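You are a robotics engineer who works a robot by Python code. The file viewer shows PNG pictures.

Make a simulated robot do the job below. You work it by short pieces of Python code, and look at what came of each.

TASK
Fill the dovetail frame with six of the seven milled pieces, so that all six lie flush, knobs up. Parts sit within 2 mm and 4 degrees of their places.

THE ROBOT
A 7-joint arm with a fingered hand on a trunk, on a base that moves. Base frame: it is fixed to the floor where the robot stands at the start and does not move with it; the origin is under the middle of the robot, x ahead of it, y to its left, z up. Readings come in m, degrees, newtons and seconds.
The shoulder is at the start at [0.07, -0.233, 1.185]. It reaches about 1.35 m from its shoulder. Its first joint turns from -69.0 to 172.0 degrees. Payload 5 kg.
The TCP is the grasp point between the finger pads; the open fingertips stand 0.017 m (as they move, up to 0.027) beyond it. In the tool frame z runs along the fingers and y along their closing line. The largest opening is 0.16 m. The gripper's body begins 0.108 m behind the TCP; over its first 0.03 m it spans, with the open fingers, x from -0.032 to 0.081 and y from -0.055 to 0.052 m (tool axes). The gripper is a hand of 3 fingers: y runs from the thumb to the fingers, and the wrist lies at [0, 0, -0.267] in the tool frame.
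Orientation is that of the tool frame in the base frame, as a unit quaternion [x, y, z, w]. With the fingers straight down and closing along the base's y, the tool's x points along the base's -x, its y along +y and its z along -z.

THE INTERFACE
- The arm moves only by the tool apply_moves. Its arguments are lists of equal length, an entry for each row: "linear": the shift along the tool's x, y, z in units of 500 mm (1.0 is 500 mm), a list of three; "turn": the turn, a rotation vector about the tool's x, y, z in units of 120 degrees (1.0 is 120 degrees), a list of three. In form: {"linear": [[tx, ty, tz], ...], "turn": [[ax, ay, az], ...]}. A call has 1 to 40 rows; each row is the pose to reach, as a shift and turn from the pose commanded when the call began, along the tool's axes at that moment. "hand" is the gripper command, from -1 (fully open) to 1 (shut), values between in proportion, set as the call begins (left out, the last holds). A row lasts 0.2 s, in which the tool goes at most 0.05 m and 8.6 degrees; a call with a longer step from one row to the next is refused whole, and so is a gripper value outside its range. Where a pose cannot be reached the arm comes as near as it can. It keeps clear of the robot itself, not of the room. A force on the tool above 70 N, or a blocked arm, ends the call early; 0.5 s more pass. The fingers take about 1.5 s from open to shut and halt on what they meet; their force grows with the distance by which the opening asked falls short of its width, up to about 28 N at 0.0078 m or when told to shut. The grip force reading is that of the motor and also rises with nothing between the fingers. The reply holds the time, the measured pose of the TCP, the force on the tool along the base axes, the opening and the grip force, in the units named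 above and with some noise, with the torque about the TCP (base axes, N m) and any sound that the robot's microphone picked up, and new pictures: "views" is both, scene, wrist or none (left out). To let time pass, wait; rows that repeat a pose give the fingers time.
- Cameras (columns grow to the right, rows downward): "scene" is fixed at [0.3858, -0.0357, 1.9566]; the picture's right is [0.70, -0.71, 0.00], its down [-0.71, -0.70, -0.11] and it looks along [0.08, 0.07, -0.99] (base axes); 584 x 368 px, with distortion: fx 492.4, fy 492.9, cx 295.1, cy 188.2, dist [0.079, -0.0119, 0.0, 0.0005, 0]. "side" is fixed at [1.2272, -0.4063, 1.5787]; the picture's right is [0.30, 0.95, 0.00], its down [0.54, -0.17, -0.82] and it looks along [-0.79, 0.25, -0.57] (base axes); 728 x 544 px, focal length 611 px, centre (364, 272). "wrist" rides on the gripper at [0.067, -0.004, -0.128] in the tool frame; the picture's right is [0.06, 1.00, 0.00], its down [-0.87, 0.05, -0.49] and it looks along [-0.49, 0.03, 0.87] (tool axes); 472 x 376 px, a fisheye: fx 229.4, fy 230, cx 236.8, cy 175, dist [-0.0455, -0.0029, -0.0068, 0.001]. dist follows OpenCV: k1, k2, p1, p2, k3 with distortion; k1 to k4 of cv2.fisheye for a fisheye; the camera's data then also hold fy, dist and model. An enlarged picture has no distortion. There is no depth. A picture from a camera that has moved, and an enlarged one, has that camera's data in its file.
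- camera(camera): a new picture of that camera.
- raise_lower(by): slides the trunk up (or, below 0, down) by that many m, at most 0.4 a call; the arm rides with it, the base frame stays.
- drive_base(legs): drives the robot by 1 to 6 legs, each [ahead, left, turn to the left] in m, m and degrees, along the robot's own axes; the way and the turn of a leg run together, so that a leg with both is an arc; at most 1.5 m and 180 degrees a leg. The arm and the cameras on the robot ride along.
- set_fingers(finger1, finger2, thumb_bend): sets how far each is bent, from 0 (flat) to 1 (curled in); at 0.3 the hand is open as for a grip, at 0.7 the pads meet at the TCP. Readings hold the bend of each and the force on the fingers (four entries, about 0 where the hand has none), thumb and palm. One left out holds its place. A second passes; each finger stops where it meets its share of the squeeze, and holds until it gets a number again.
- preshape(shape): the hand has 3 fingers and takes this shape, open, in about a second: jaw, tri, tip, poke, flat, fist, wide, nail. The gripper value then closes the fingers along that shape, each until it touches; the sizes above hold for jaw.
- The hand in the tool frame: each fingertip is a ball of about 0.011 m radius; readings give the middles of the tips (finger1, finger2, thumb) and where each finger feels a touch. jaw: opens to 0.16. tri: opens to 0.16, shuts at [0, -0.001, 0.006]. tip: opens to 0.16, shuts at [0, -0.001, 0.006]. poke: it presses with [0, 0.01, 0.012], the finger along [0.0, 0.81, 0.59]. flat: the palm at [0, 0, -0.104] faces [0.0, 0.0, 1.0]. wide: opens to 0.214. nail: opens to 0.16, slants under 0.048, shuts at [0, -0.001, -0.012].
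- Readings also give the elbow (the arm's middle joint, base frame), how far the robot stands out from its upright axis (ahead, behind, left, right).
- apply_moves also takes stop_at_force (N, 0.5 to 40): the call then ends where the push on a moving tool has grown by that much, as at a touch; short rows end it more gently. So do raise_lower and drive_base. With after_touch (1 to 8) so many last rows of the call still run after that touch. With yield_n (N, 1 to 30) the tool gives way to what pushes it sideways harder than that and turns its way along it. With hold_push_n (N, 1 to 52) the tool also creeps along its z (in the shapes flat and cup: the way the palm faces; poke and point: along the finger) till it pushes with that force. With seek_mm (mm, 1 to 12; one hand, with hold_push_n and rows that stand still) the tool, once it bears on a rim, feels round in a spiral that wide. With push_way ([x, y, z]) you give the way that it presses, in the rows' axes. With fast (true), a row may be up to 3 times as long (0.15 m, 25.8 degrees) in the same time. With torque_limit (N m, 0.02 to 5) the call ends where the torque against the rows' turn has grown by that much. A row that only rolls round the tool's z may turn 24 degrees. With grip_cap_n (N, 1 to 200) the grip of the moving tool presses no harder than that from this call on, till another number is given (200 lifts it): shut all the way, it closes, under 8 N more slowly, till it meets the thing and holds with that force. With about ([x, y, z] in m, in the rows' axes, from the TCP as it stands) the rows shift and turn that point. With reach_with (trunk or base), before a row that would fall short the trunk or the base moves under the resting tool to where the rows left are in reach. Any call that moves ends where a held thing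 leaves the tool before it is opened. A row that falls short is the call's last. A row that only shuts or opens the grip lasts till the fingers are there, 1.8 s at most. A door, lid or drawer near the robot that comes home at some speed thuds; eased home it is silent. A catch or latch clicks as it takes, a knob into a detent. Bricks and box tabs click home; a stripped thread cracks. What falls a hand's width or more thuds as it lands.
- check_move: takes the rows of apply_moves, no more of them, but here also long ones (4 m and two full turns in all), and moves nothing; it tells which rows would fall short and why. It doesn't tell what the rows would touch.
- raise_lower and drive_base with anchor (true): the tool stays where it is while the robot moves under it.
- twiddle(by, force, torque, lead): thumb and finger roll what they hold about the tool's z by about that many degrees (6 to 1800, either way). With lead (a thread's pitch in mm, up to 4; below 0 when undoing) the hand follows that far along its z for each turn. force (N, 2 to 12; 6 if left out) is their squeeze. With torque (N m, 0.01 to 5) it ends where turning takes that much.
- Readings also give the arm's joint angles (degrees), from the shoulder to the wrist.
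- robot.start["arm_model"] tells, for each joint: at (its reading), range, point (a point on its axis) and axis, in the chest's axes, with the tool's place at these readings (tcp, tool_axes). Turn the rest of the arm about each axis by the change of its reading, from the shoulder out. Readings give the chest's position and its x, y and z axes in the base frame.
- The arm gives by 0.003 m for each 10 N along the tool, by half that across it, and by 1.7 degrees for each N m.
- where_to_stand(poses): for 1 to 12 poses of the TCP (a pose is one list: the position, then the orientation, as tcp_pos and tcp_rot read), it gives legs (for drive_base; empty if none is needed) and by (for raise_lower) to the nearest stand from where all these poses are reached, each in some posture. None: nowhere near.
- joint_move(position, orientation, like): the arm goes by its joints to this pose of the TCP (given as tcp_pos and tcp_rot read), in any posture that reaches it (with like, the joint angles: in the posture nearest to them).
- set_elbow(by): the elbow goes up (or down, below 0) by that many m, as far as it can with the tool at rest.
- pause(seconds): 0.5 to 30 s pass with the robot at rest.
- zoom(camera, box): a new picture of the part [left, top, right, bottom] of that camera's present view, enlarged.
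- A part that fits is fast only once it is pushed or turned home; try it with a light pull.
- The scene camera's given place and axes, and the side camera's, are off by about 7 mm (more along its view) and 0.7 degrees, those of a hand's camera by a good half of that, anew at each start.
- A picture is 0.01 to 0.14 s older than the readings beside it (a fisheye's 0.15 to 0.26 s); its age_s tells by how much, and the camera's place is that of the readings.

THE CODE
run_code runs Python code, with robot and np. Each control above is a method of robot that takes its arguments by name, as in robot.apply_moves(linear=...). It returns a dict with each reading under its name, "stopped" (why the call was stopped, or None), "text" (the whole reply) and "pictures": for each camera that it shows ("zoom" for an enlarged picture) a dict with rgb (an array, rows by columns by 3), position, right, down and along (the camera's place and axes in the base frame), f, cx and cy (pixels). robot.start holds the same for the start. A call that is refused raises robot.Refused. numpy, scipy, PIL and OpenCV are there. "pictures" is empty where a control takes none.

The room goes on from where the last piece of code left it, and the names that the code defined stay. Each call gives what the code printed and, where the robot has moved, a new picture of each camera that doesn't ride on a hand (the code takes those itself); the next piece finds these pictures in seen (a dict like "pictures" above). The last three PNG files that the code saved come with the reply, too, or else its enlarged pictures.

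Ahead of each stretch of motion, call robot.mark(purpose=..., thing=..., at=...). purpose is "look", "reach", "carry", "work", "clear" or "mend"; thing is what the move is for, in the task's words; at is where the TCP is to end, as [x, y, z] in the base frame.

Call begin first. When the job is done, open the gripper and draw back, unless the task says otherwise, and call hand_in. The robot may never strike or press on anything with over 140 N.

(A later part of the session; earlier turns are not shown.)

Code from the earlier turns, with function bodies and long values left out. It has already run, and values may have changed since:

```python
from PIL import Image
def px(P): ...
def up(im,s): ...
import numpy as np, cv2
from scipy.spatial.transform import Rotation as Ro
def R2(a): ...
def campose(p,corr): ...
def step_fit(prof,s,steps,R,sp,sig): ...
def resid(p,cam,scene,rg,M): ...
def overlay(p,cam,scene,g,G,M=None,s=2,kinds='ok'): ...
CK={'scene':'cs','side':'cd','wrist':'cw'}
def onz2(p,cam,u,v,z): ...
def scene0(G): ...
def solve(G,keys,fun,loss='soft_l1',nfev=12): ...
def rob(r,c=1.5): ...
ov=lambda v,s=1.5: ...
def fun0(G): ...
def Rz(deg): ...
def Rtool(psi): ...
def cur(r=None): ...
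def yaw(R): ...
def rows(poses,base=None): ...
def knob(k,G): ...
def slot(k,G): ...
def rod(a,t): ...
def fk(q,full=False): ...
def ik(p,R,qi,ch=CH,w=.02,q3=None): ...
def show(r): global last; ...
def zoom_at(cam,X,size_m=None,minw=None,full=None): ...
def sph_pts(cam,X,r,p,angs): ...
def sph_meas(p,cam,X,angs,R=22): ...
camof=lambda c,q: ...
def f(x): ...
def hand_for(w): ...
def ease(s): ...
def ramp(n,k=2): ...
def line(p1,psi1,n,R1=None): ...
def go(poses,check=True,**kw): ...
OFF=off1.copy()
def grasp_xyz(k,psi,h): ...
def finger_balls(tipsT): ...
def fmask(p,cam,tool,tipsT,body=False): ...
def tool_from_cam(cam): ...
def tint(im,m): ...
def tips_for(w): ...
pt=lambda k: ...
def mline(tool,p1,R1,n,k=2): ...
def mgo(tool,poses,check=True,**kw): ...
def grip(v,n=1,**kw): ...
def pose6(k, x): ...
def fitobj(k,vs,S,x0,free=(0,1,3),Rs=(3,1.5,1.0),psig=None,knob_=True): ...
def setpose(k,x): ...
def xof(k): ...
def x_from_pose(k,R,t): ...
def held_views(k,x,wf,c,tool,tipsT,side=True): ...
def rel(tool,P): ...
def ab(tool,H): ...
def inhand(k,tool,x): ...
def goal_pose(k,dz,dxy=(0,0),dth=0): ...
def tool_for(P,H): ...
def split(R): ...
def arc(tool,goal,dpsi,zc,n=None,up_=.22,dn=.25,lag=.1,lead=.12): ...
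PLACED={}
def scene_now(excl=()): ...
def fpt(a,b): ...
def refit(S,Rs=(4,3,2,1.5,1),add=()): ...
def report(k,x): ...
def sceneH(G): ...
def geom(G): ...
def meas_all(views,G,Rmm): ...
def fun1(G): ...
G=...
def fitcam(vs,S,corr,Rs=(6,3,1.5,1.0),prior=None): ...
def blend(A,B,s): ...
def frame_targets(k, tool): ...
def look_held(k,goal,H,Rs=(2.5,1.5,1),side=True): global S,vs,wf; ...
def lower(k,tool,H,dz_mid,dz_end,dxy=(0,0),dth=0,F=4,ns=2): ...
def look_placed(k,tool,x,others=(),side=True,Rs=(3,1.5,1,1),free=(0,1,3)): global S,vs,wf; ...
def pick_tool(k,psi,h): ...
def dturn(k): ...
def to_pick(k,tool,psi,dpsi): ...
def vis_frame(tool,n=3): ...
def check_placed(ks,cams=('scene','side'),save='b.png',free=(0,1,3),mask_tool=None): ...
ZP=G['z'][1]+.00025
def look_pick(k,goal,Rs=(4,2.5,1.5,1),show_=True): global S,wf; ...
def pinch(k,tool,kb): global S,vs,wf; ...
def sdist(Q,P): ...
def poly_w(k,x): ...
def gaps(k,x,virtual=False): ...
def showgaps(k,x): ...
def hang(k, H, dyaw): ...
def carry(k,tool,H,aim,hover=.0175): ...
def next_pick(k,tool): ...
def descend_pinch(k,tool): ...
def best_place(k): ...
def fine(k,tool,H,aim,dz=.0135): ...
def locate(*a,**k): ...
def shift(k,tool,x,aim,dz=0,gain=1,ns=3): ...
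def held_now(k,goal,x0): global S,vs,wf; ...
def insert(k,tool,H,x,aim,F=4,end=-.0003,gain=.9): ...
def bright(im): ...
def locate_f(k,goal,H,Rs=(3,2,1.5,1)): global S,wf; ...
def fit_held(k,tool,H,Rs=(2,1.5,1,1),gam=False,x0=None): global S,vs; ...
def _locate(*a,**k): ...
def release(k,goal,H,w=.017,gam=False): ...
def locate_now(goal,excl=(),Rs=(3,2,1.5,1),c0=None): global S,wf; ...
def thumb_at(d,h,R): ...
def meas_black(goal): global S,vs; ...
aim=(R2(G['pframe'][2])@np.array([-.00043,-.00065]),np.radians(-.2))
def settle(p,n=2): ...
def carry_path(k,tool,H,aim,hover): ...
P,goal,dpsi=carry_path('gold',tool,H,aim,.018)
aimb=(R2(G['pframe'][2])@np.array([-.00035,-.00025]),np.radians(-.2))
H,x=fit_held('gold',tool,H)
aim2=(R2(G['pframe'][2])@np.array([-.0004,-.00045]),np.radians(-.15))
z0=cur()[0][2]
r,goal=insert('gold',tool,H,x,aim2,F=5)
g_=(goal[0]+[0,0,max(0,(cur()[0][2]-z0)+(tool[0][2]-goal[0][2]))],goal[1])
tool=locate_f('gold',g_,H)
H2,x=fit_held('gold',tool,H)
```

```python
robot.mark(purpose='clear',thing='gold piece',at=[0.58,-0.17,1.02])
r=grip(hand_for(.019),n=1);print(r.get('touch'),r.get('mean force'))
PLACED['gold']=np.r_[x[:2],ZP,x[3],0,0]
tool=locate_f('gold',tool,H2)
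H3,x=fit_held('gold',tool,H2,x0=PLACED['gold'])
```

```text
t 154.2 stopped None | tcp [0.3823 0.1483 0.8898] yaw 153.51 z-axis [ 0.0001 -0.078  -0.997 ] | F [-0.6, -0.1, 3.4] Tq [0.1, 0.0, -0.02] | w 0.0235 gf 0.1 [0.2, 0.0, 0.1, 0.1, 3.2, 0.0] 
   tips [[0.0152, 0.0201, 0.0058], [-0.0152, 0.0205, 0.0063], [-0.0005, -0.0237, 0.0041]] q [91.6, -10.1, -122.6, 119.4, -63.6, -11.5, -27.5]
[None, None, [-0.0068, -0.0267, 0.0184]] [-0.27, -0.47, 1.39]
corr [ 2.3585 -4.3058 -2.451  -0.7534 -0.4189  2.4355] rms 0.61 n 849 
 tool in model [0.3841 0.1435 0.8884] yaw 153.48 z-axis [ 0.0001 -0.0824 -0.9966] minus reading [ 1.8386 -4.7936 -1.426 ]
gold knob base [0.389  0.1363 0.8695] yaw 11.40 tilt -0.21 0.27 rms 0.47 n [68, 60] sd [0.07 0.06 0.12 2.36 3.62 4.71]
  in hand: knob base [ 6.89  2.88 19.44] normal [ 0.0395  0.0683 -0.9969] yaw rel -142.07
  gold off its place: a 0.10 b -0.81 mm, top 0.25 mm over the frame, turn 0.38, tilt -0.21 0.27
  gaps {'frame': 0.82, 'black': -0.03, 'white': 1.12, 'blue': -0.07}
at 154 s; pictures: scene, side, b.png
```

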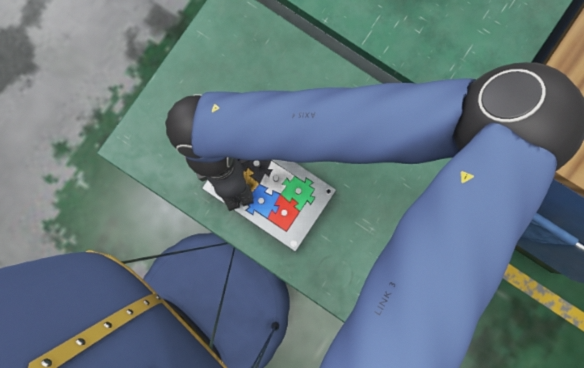

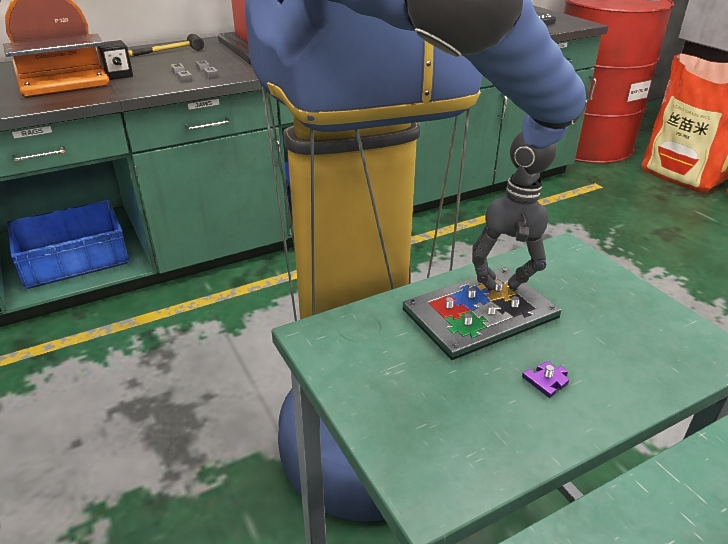

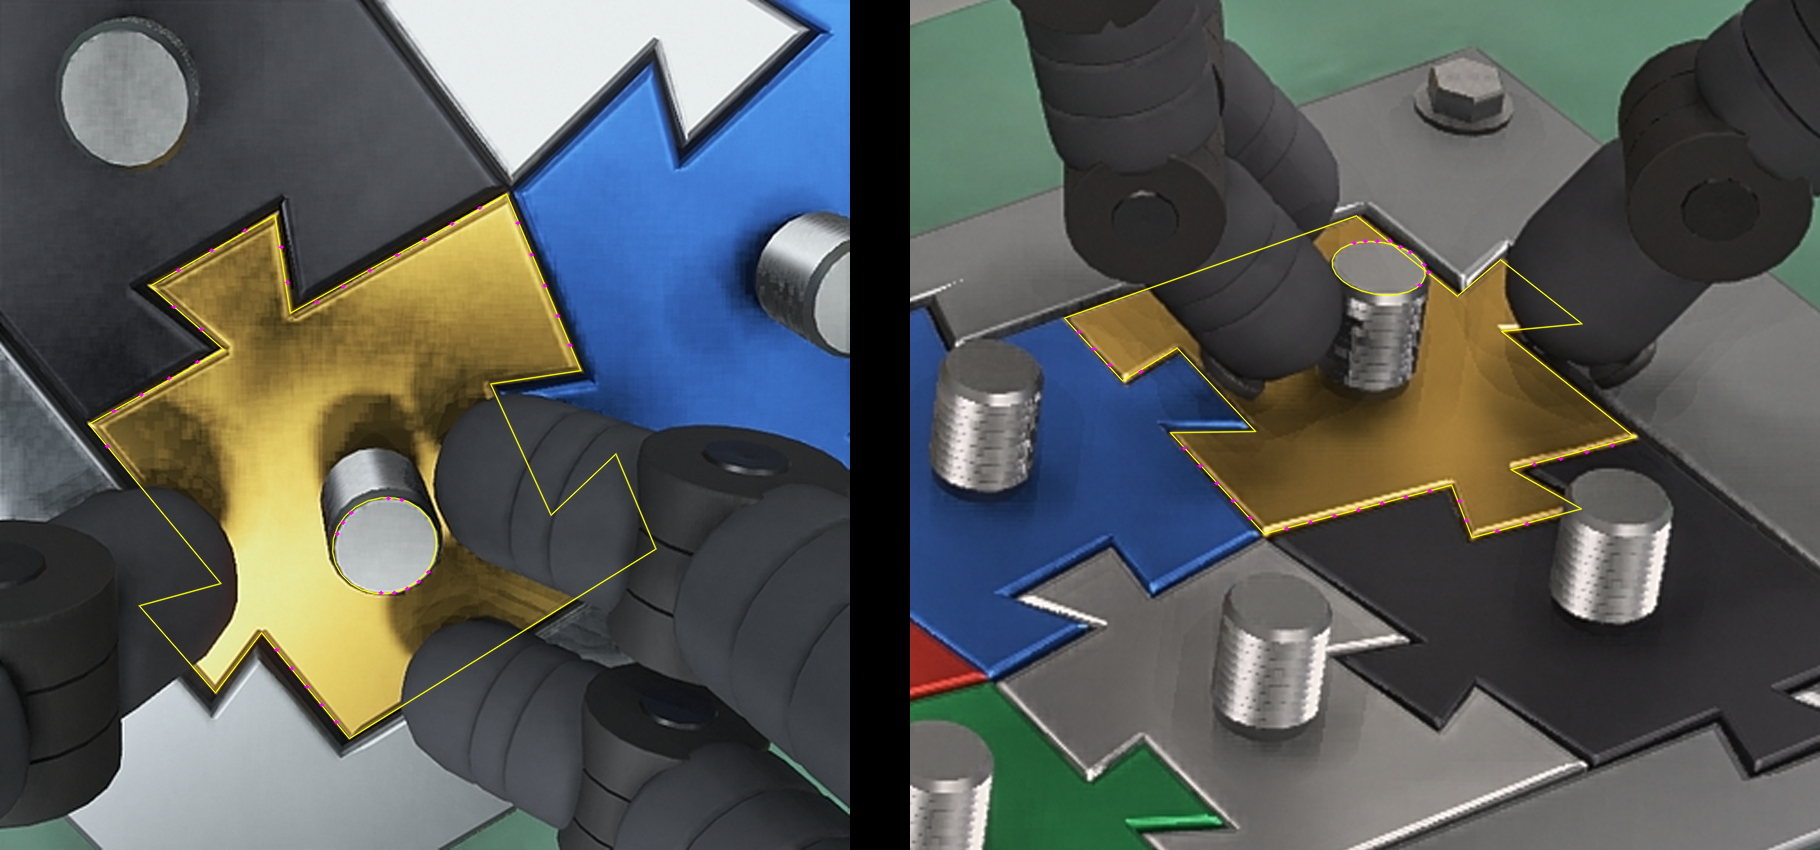

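```python
PLACED['gold']=np.r_[x[:2],ZP,x[3],0,0]
end=np.array([.52,-.17,1.02])
robot.mark(purpose='clear',thing='gold piece',at=end.tolist())
P=[(tool[0]+[0,dy,dz],tool[1]) for dy,dz in ((-.0003,.004),(-.001,.012),(-.001,.026),(-.001,.046))]
t2=P[-1]
Q=[]
for s in ramp(11,2):
    p=t2[0]+(end-t2[0])*s;p[2]=t2[0][2]+(end[2]-t2[0][2])*(1-(1-s)**2.5);Q.append((p,blend(t2,(end,Rtool(153.5)),s)[1]))
print(robot.check_move(**rows(P+Q,tool))['text'],max(np.linalg.norm(a[0]-b[0]) for a,b in zip([t2]+Q,Q)))
r=mgo(tool,P)
r=mgo(t2,Q,hand=-1.0)
```

```text
every row is in reach
fingertips at the last pose, as now bent (base frame): [[0.524, -0.191, 1.012], [0.497, -0.178, 1.013], [0.53, -0.145, 1.015]] 0.041968012033039605
t 155.6 stopped None | tcp [0.3815 0.1451 0.9358] yaw 153.37 z-axis [-0.0024 -0.0796 -0.9968] | F [0.0, 1.0, 0.1] Tq [-0.02, 0.0, -0.02] | w 0.0187 gf 0.0 [0.1, 0.0, 0.1, 0.0, 0.0, 0.0] 
   tips [[0.0152, 0.0201, 0.0058], [-0.0152, 0.0205, 0.0063], [0.0005, -0.0225, 0.0049]] q [95.0, -9.2, -119.0, 122.6, -65.5, -8.5, -25.1]
t 158.3 stopped None | tcp [ 0.5192 -0.1651  1.0188] yaw 153.65 z-axis [-0.0034  0.0029 -1.    ] | F [-0.4, 0.8, -0.1] Tq [-0.02, 0.03, -0.02] | w 0.1598 gf 0.1 [0.0, 0.1, 0.0, 0.0, 0.0, 0.0] 
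   tips [[0.0157, 0.0897, 0.0068], [-0.0156, 0.0896, 0.0061], [-0.0002, -0.0915, 0.0053]] q [105.7, 36.3, -124.1, 134.2, -63.5, -7.5, -61.2]
at 158 s; pictures: scene, side
```

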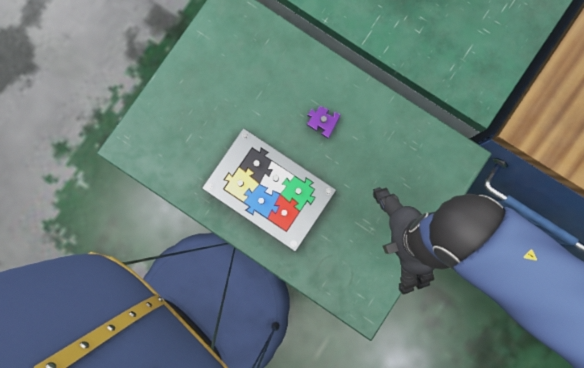

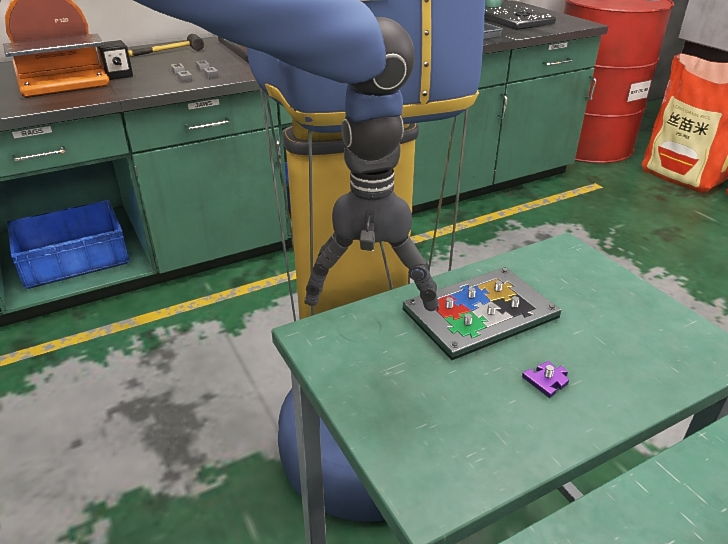

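```python
ks=['red','green','blue','white','black','gold']
keep={k:PLACED[k].copy() for k in ks}
print('--- scene only');check_placed(ks,cams=('scene',),save='a.png')
print('--- both, height free')
for k in ks:
    x0=np.r_[PLACED[k][:2],ZP,PLACED[k][3],0,0];vs=[]
    for c in ('scene','side'):
        q=zoom_at(c,x0[:3]);vs.append(dict(p=q,cam=campose(q,G[CK[c]])))
    xx,S=fitobj(k,vs,scene_now(),x0,free=range(6),Rs=(1.2,1,1));report(k,xx)
c=np.r_[G['pframe'][:2],ZP]
a=zoom_at('scene',c,.2);b=zoom_at('side',c,.17)
Image.fromarray(up(a['rgb'],2.6)).save('b.png');Image.fromarray(up(b['rgb'],2.2)).save('c.png')
```

```text
--- scene only
red knob base [0.4103 0.0226 0.8695] yaw 11.32 tilt 0.00 0.00 rms 0.76 n [140] sd [0.08 0.06 3.44]
  red off its place: a -0.82 b 0.16 mm, top 0.25 mm over the frame, turn 0.30, tilt 0.00 0.00
green knob base [0.466  0.034  0.8695] yaw 10.78 tilt 0.00 0.00 rms 0.58 n [116] sd [0.06 0.07 3.65]
  green off its place: a -0.15 b 0.01 mm, top 0.25 mm over the frame, turn -0.25, tilt 0.00 0.00
blue knob base [0.3942 0.076  0.8695] yaw 11.16 tilt 0.00 0.00 rms 0.68 n [146] sd [0.06 0.06 2.9 ]
  blue off its place: a -0.25 b -0.51 mm, top 0.25 mm over the frame, turn 0.14, tilt 0.00 0.00
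white knob base [0.4514 0.089  0.8695] yaw 11.52 tilt 0.00 0.00 rms 0.25 n [125] sd [0.06 0.05 2.37]
  white off its place: a 0.20 b -0.38 mm, top 0.25 mm over the frame, turn 0.50, tilt 0.00 0.00
black knob base [0.4445 0.1415 0.8695] yaw 13.04 tilt 0.00 0.00 rms 0.63 n [114] sd [0.06 0.06 3.33]
  black off its place: a -0.13 b -0.42 mm, top 0.25 mm over the frame, turn 2.02, tilt 0.00 0.00
gold knob base [0.3893 0.1364 0.8695] yaw 11.23 tilt 0.00 0.00 rms 0.39 n [135] sd [0.05 0.05 2.24]
  gold off its place: a 0.44 b -0.74 mm, top 0.25 mm over the frame, turn 0.21, tilt 0.00 0.00
--- both, height free
red knob base [0.4102 0.0225 0.8694] yaw 10.83 tilt 0.99 1.73 rms 0.75 n [134, 86] sd [0.07 0.05 0.08 2.87 3.2  3.86]
  red off its place: a -0.94 b 0.06 mm, top 0.17 mm over the frame, turn -0.19, tilt 0.99 1.73
green knob base [0.4659 0.0343 0.8697] yaw 10.93 tilt 1.06 0.86 rms 0.67 n [148, 117] sd [0.06 0.05 0.07 2.24 2.44 3.11]
  green off its place: a -0.20 b 0.29 mm, top 0.46 mm over the frame, turn -0.10, tilt 1.06 0.86
blue knob base [0.3941 0.0768 0.8694] yaw 11.67 tilt 1.39 0.77 rms 0.67 n [126, 93] sd [0.07 0.05 0.09 2.22 2.61 4.02]
  blue off its place: a -0.20 b 0.24 mm, top 0.22 mm over the frame, turn 0.64, tilt 1.39 0.77
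white knob base [0.4514 0.089  0.8696] yaw 11.57 tilt 0.01 0.23 rms 0.28 n [129, 103] sd [0.05 0.04 0.06 1.92 2.23 2.56]
  white off its place: a 0.23 b -0.34 mm, top 0.34 mm over the frame, turn 0.55, tilt 0.01 0.23
black knob base [0.4441 0.1416 0.8684] yaw 12.79 tilt -0.50 2.04 rms 0.78 n [128, 96] sd [0.06 0.06 0.08 2.46 3.33 2.8 ]
  black off its place: a -0.46 b -0.23 mm, top -0.86 mm over the frame, turn 1.76, tilt -0.50 2.04
gold knob base [0.3893 0.1363 0.8697] yaw 11.31 tilt -0.16 0.40 rms 0.43 n [137, 83] sd [0.05 0.05 0.08 2.01 2.69 3.52]
  gold off its place: a 0.37 b -0.85 mm, top 0.52 mm over the frame, turn 0.29, tilt -0.16 0.40
at 158 s; pictures: a.png, b.png, c.png
```

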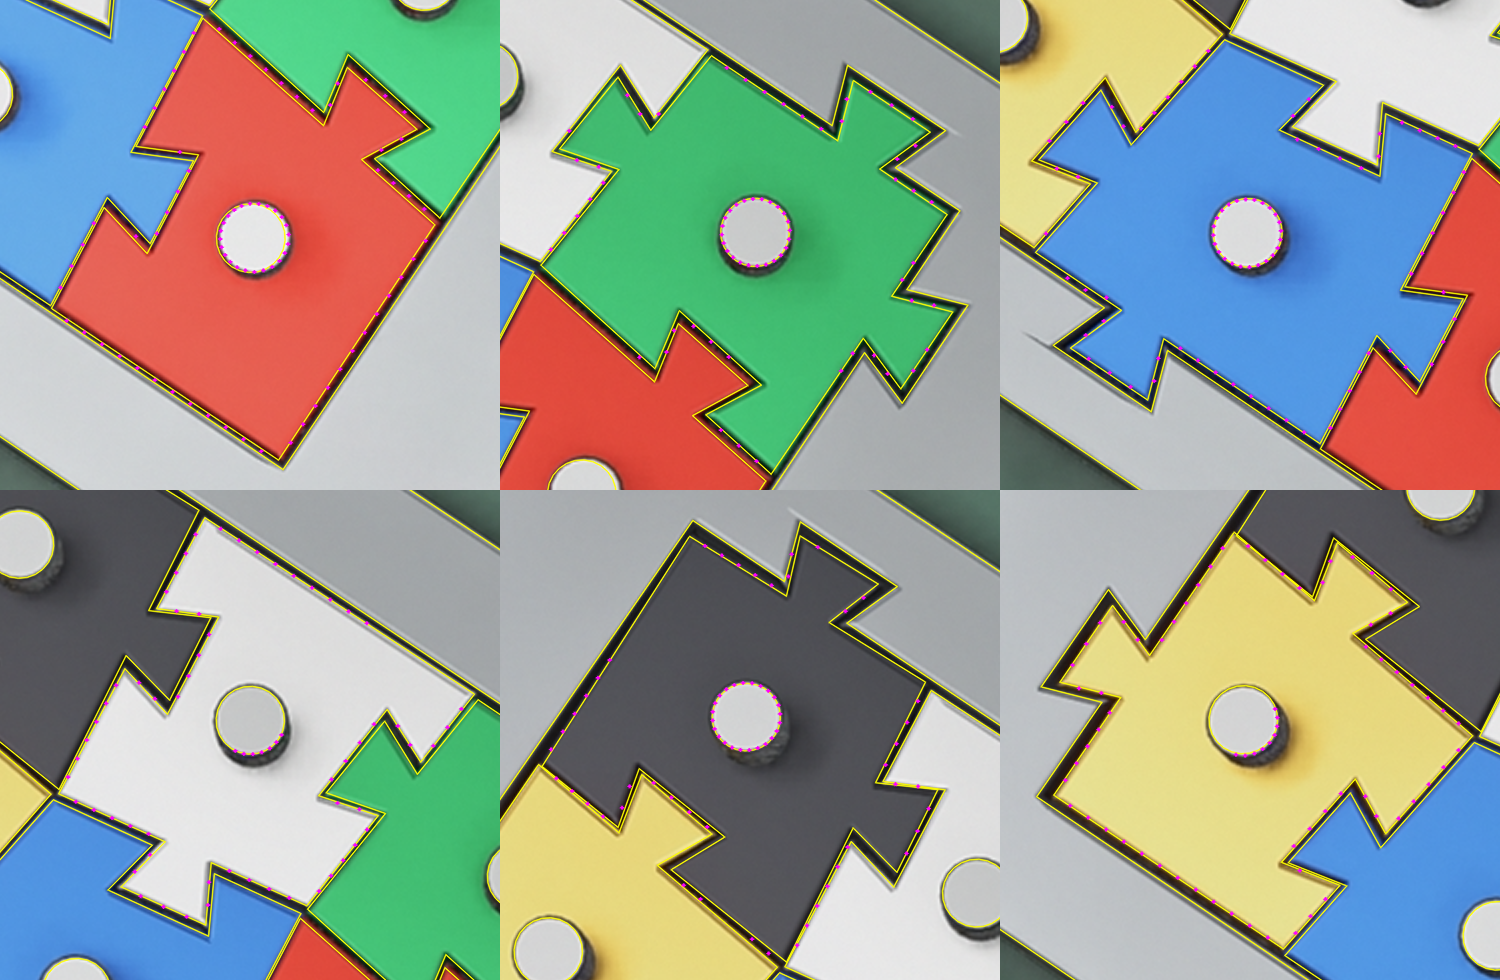

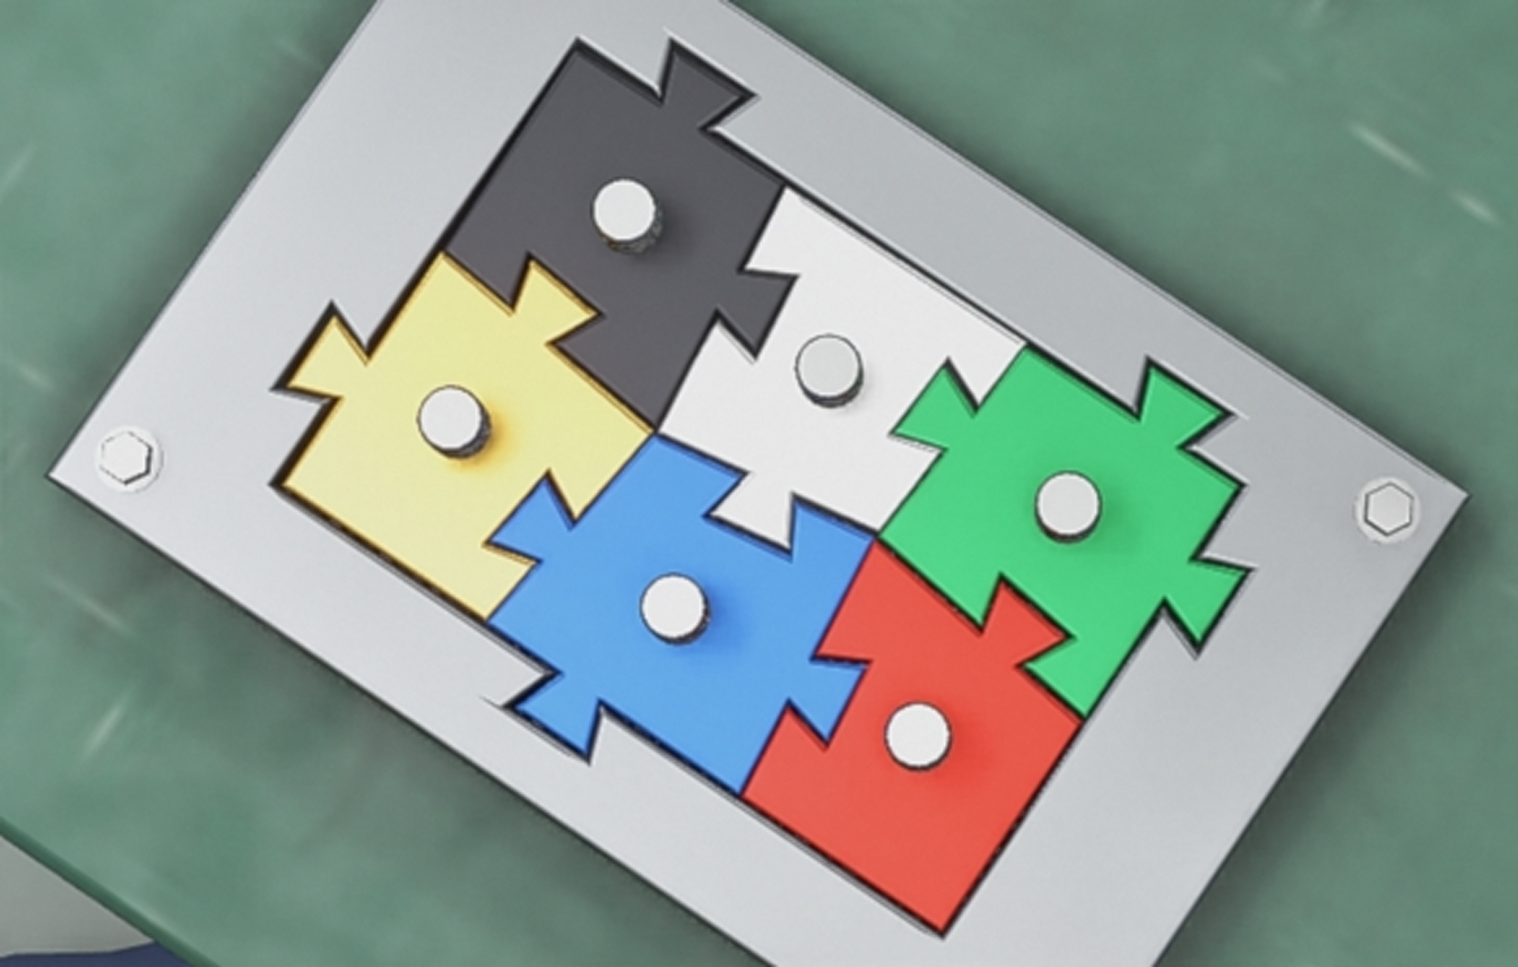

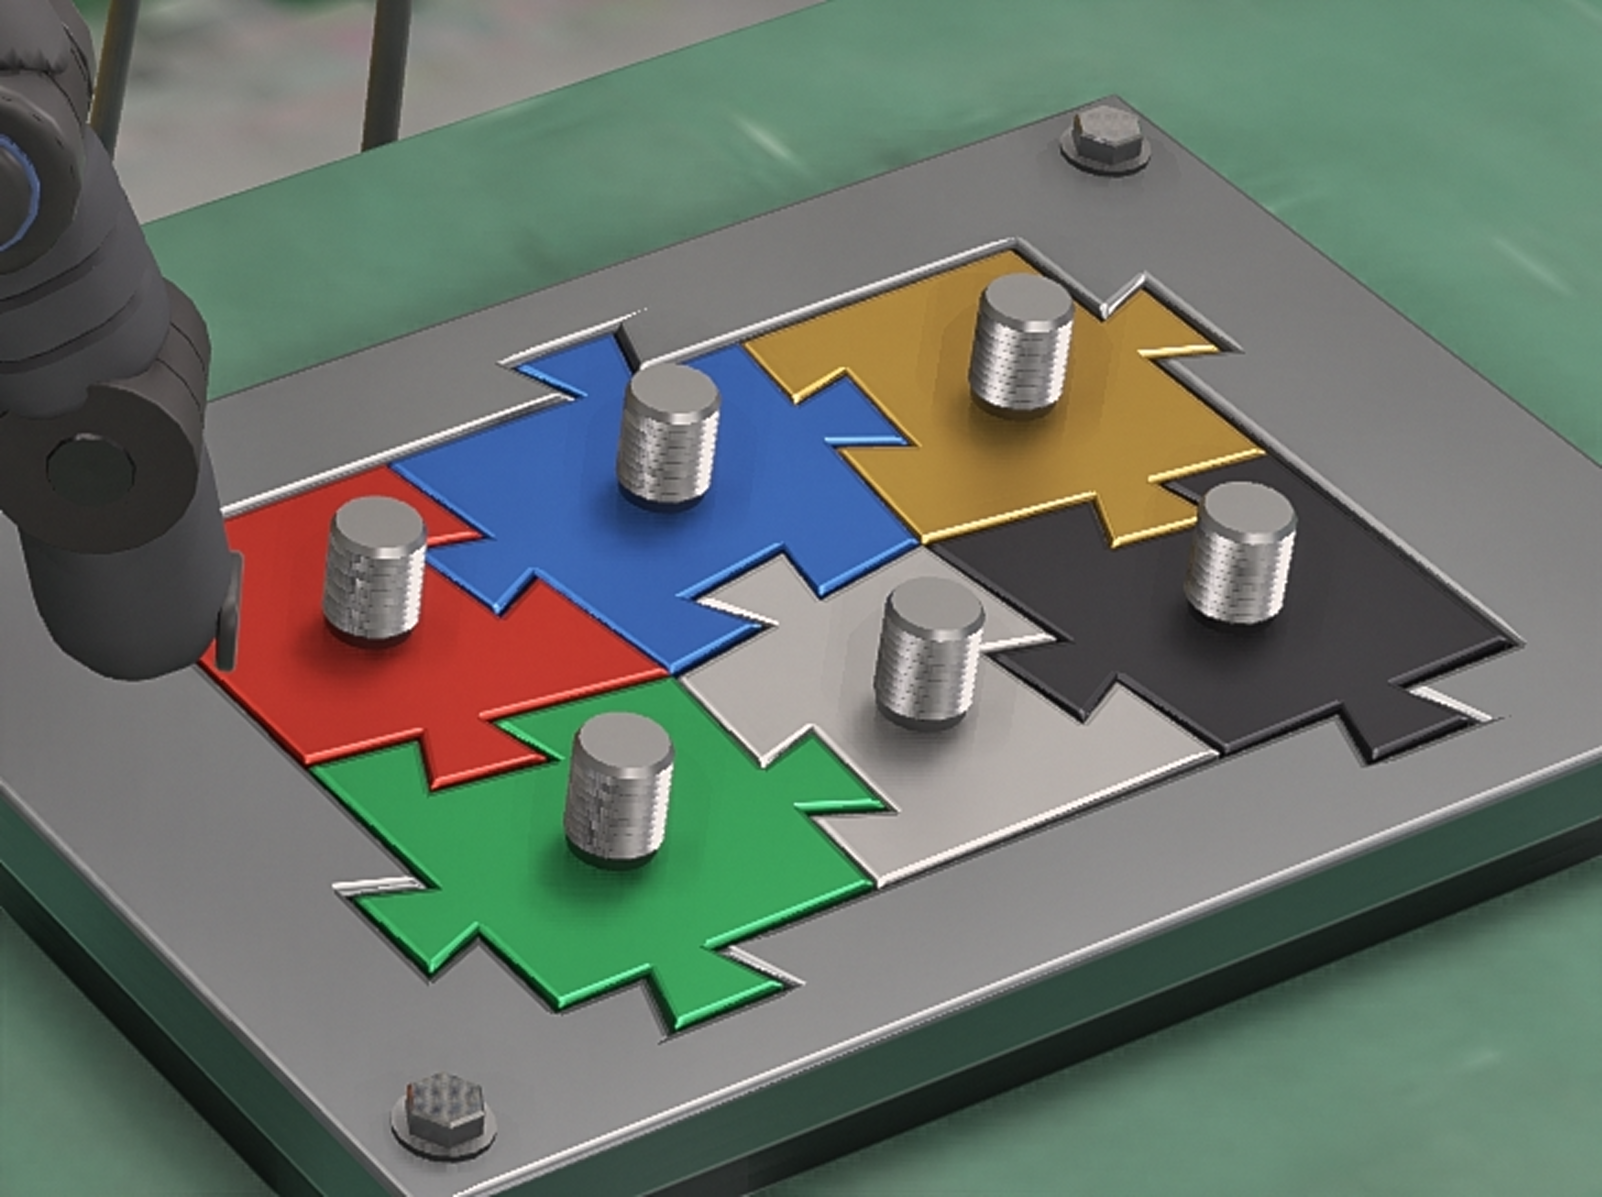

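```python
def purple(rgb):
    a=rgb.astype(float);m=(a[...,2]>a[...,1]+45)&(a[...,0]>a[...,1]+25);m[:80]=0;m[160:]=0;m[:,:280]=0;m[:,360:]=0
    v,u=np.nonzero(m);return u.mean().round(2),v.mean().round(2),m.sum()
s0=robot.start['pictures']['scene']['rgb'];s1=robot.camera(camera='scene')['pictures']['scene']['rgb']
print(purple(s0),purple(s1))
Image.fromarray(np.hstack([s0,s1])).save('a.png')
```

```text
(np.float64(322.63), np.float64(120.64), np.int64(501)) (np.float64(322.57), np.float64(120.54), np.int64(500))
at 158 s; pictures: a.png
```

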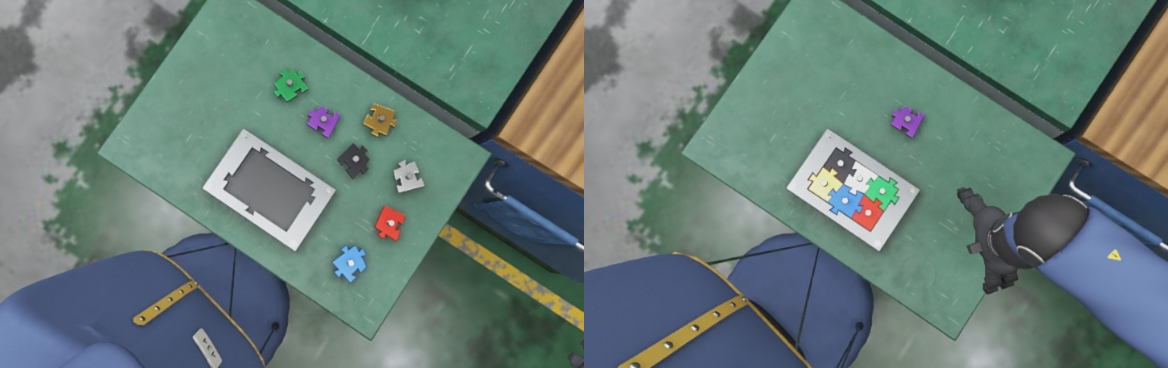

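Request:
hand_in()

```text
Handed in.
```

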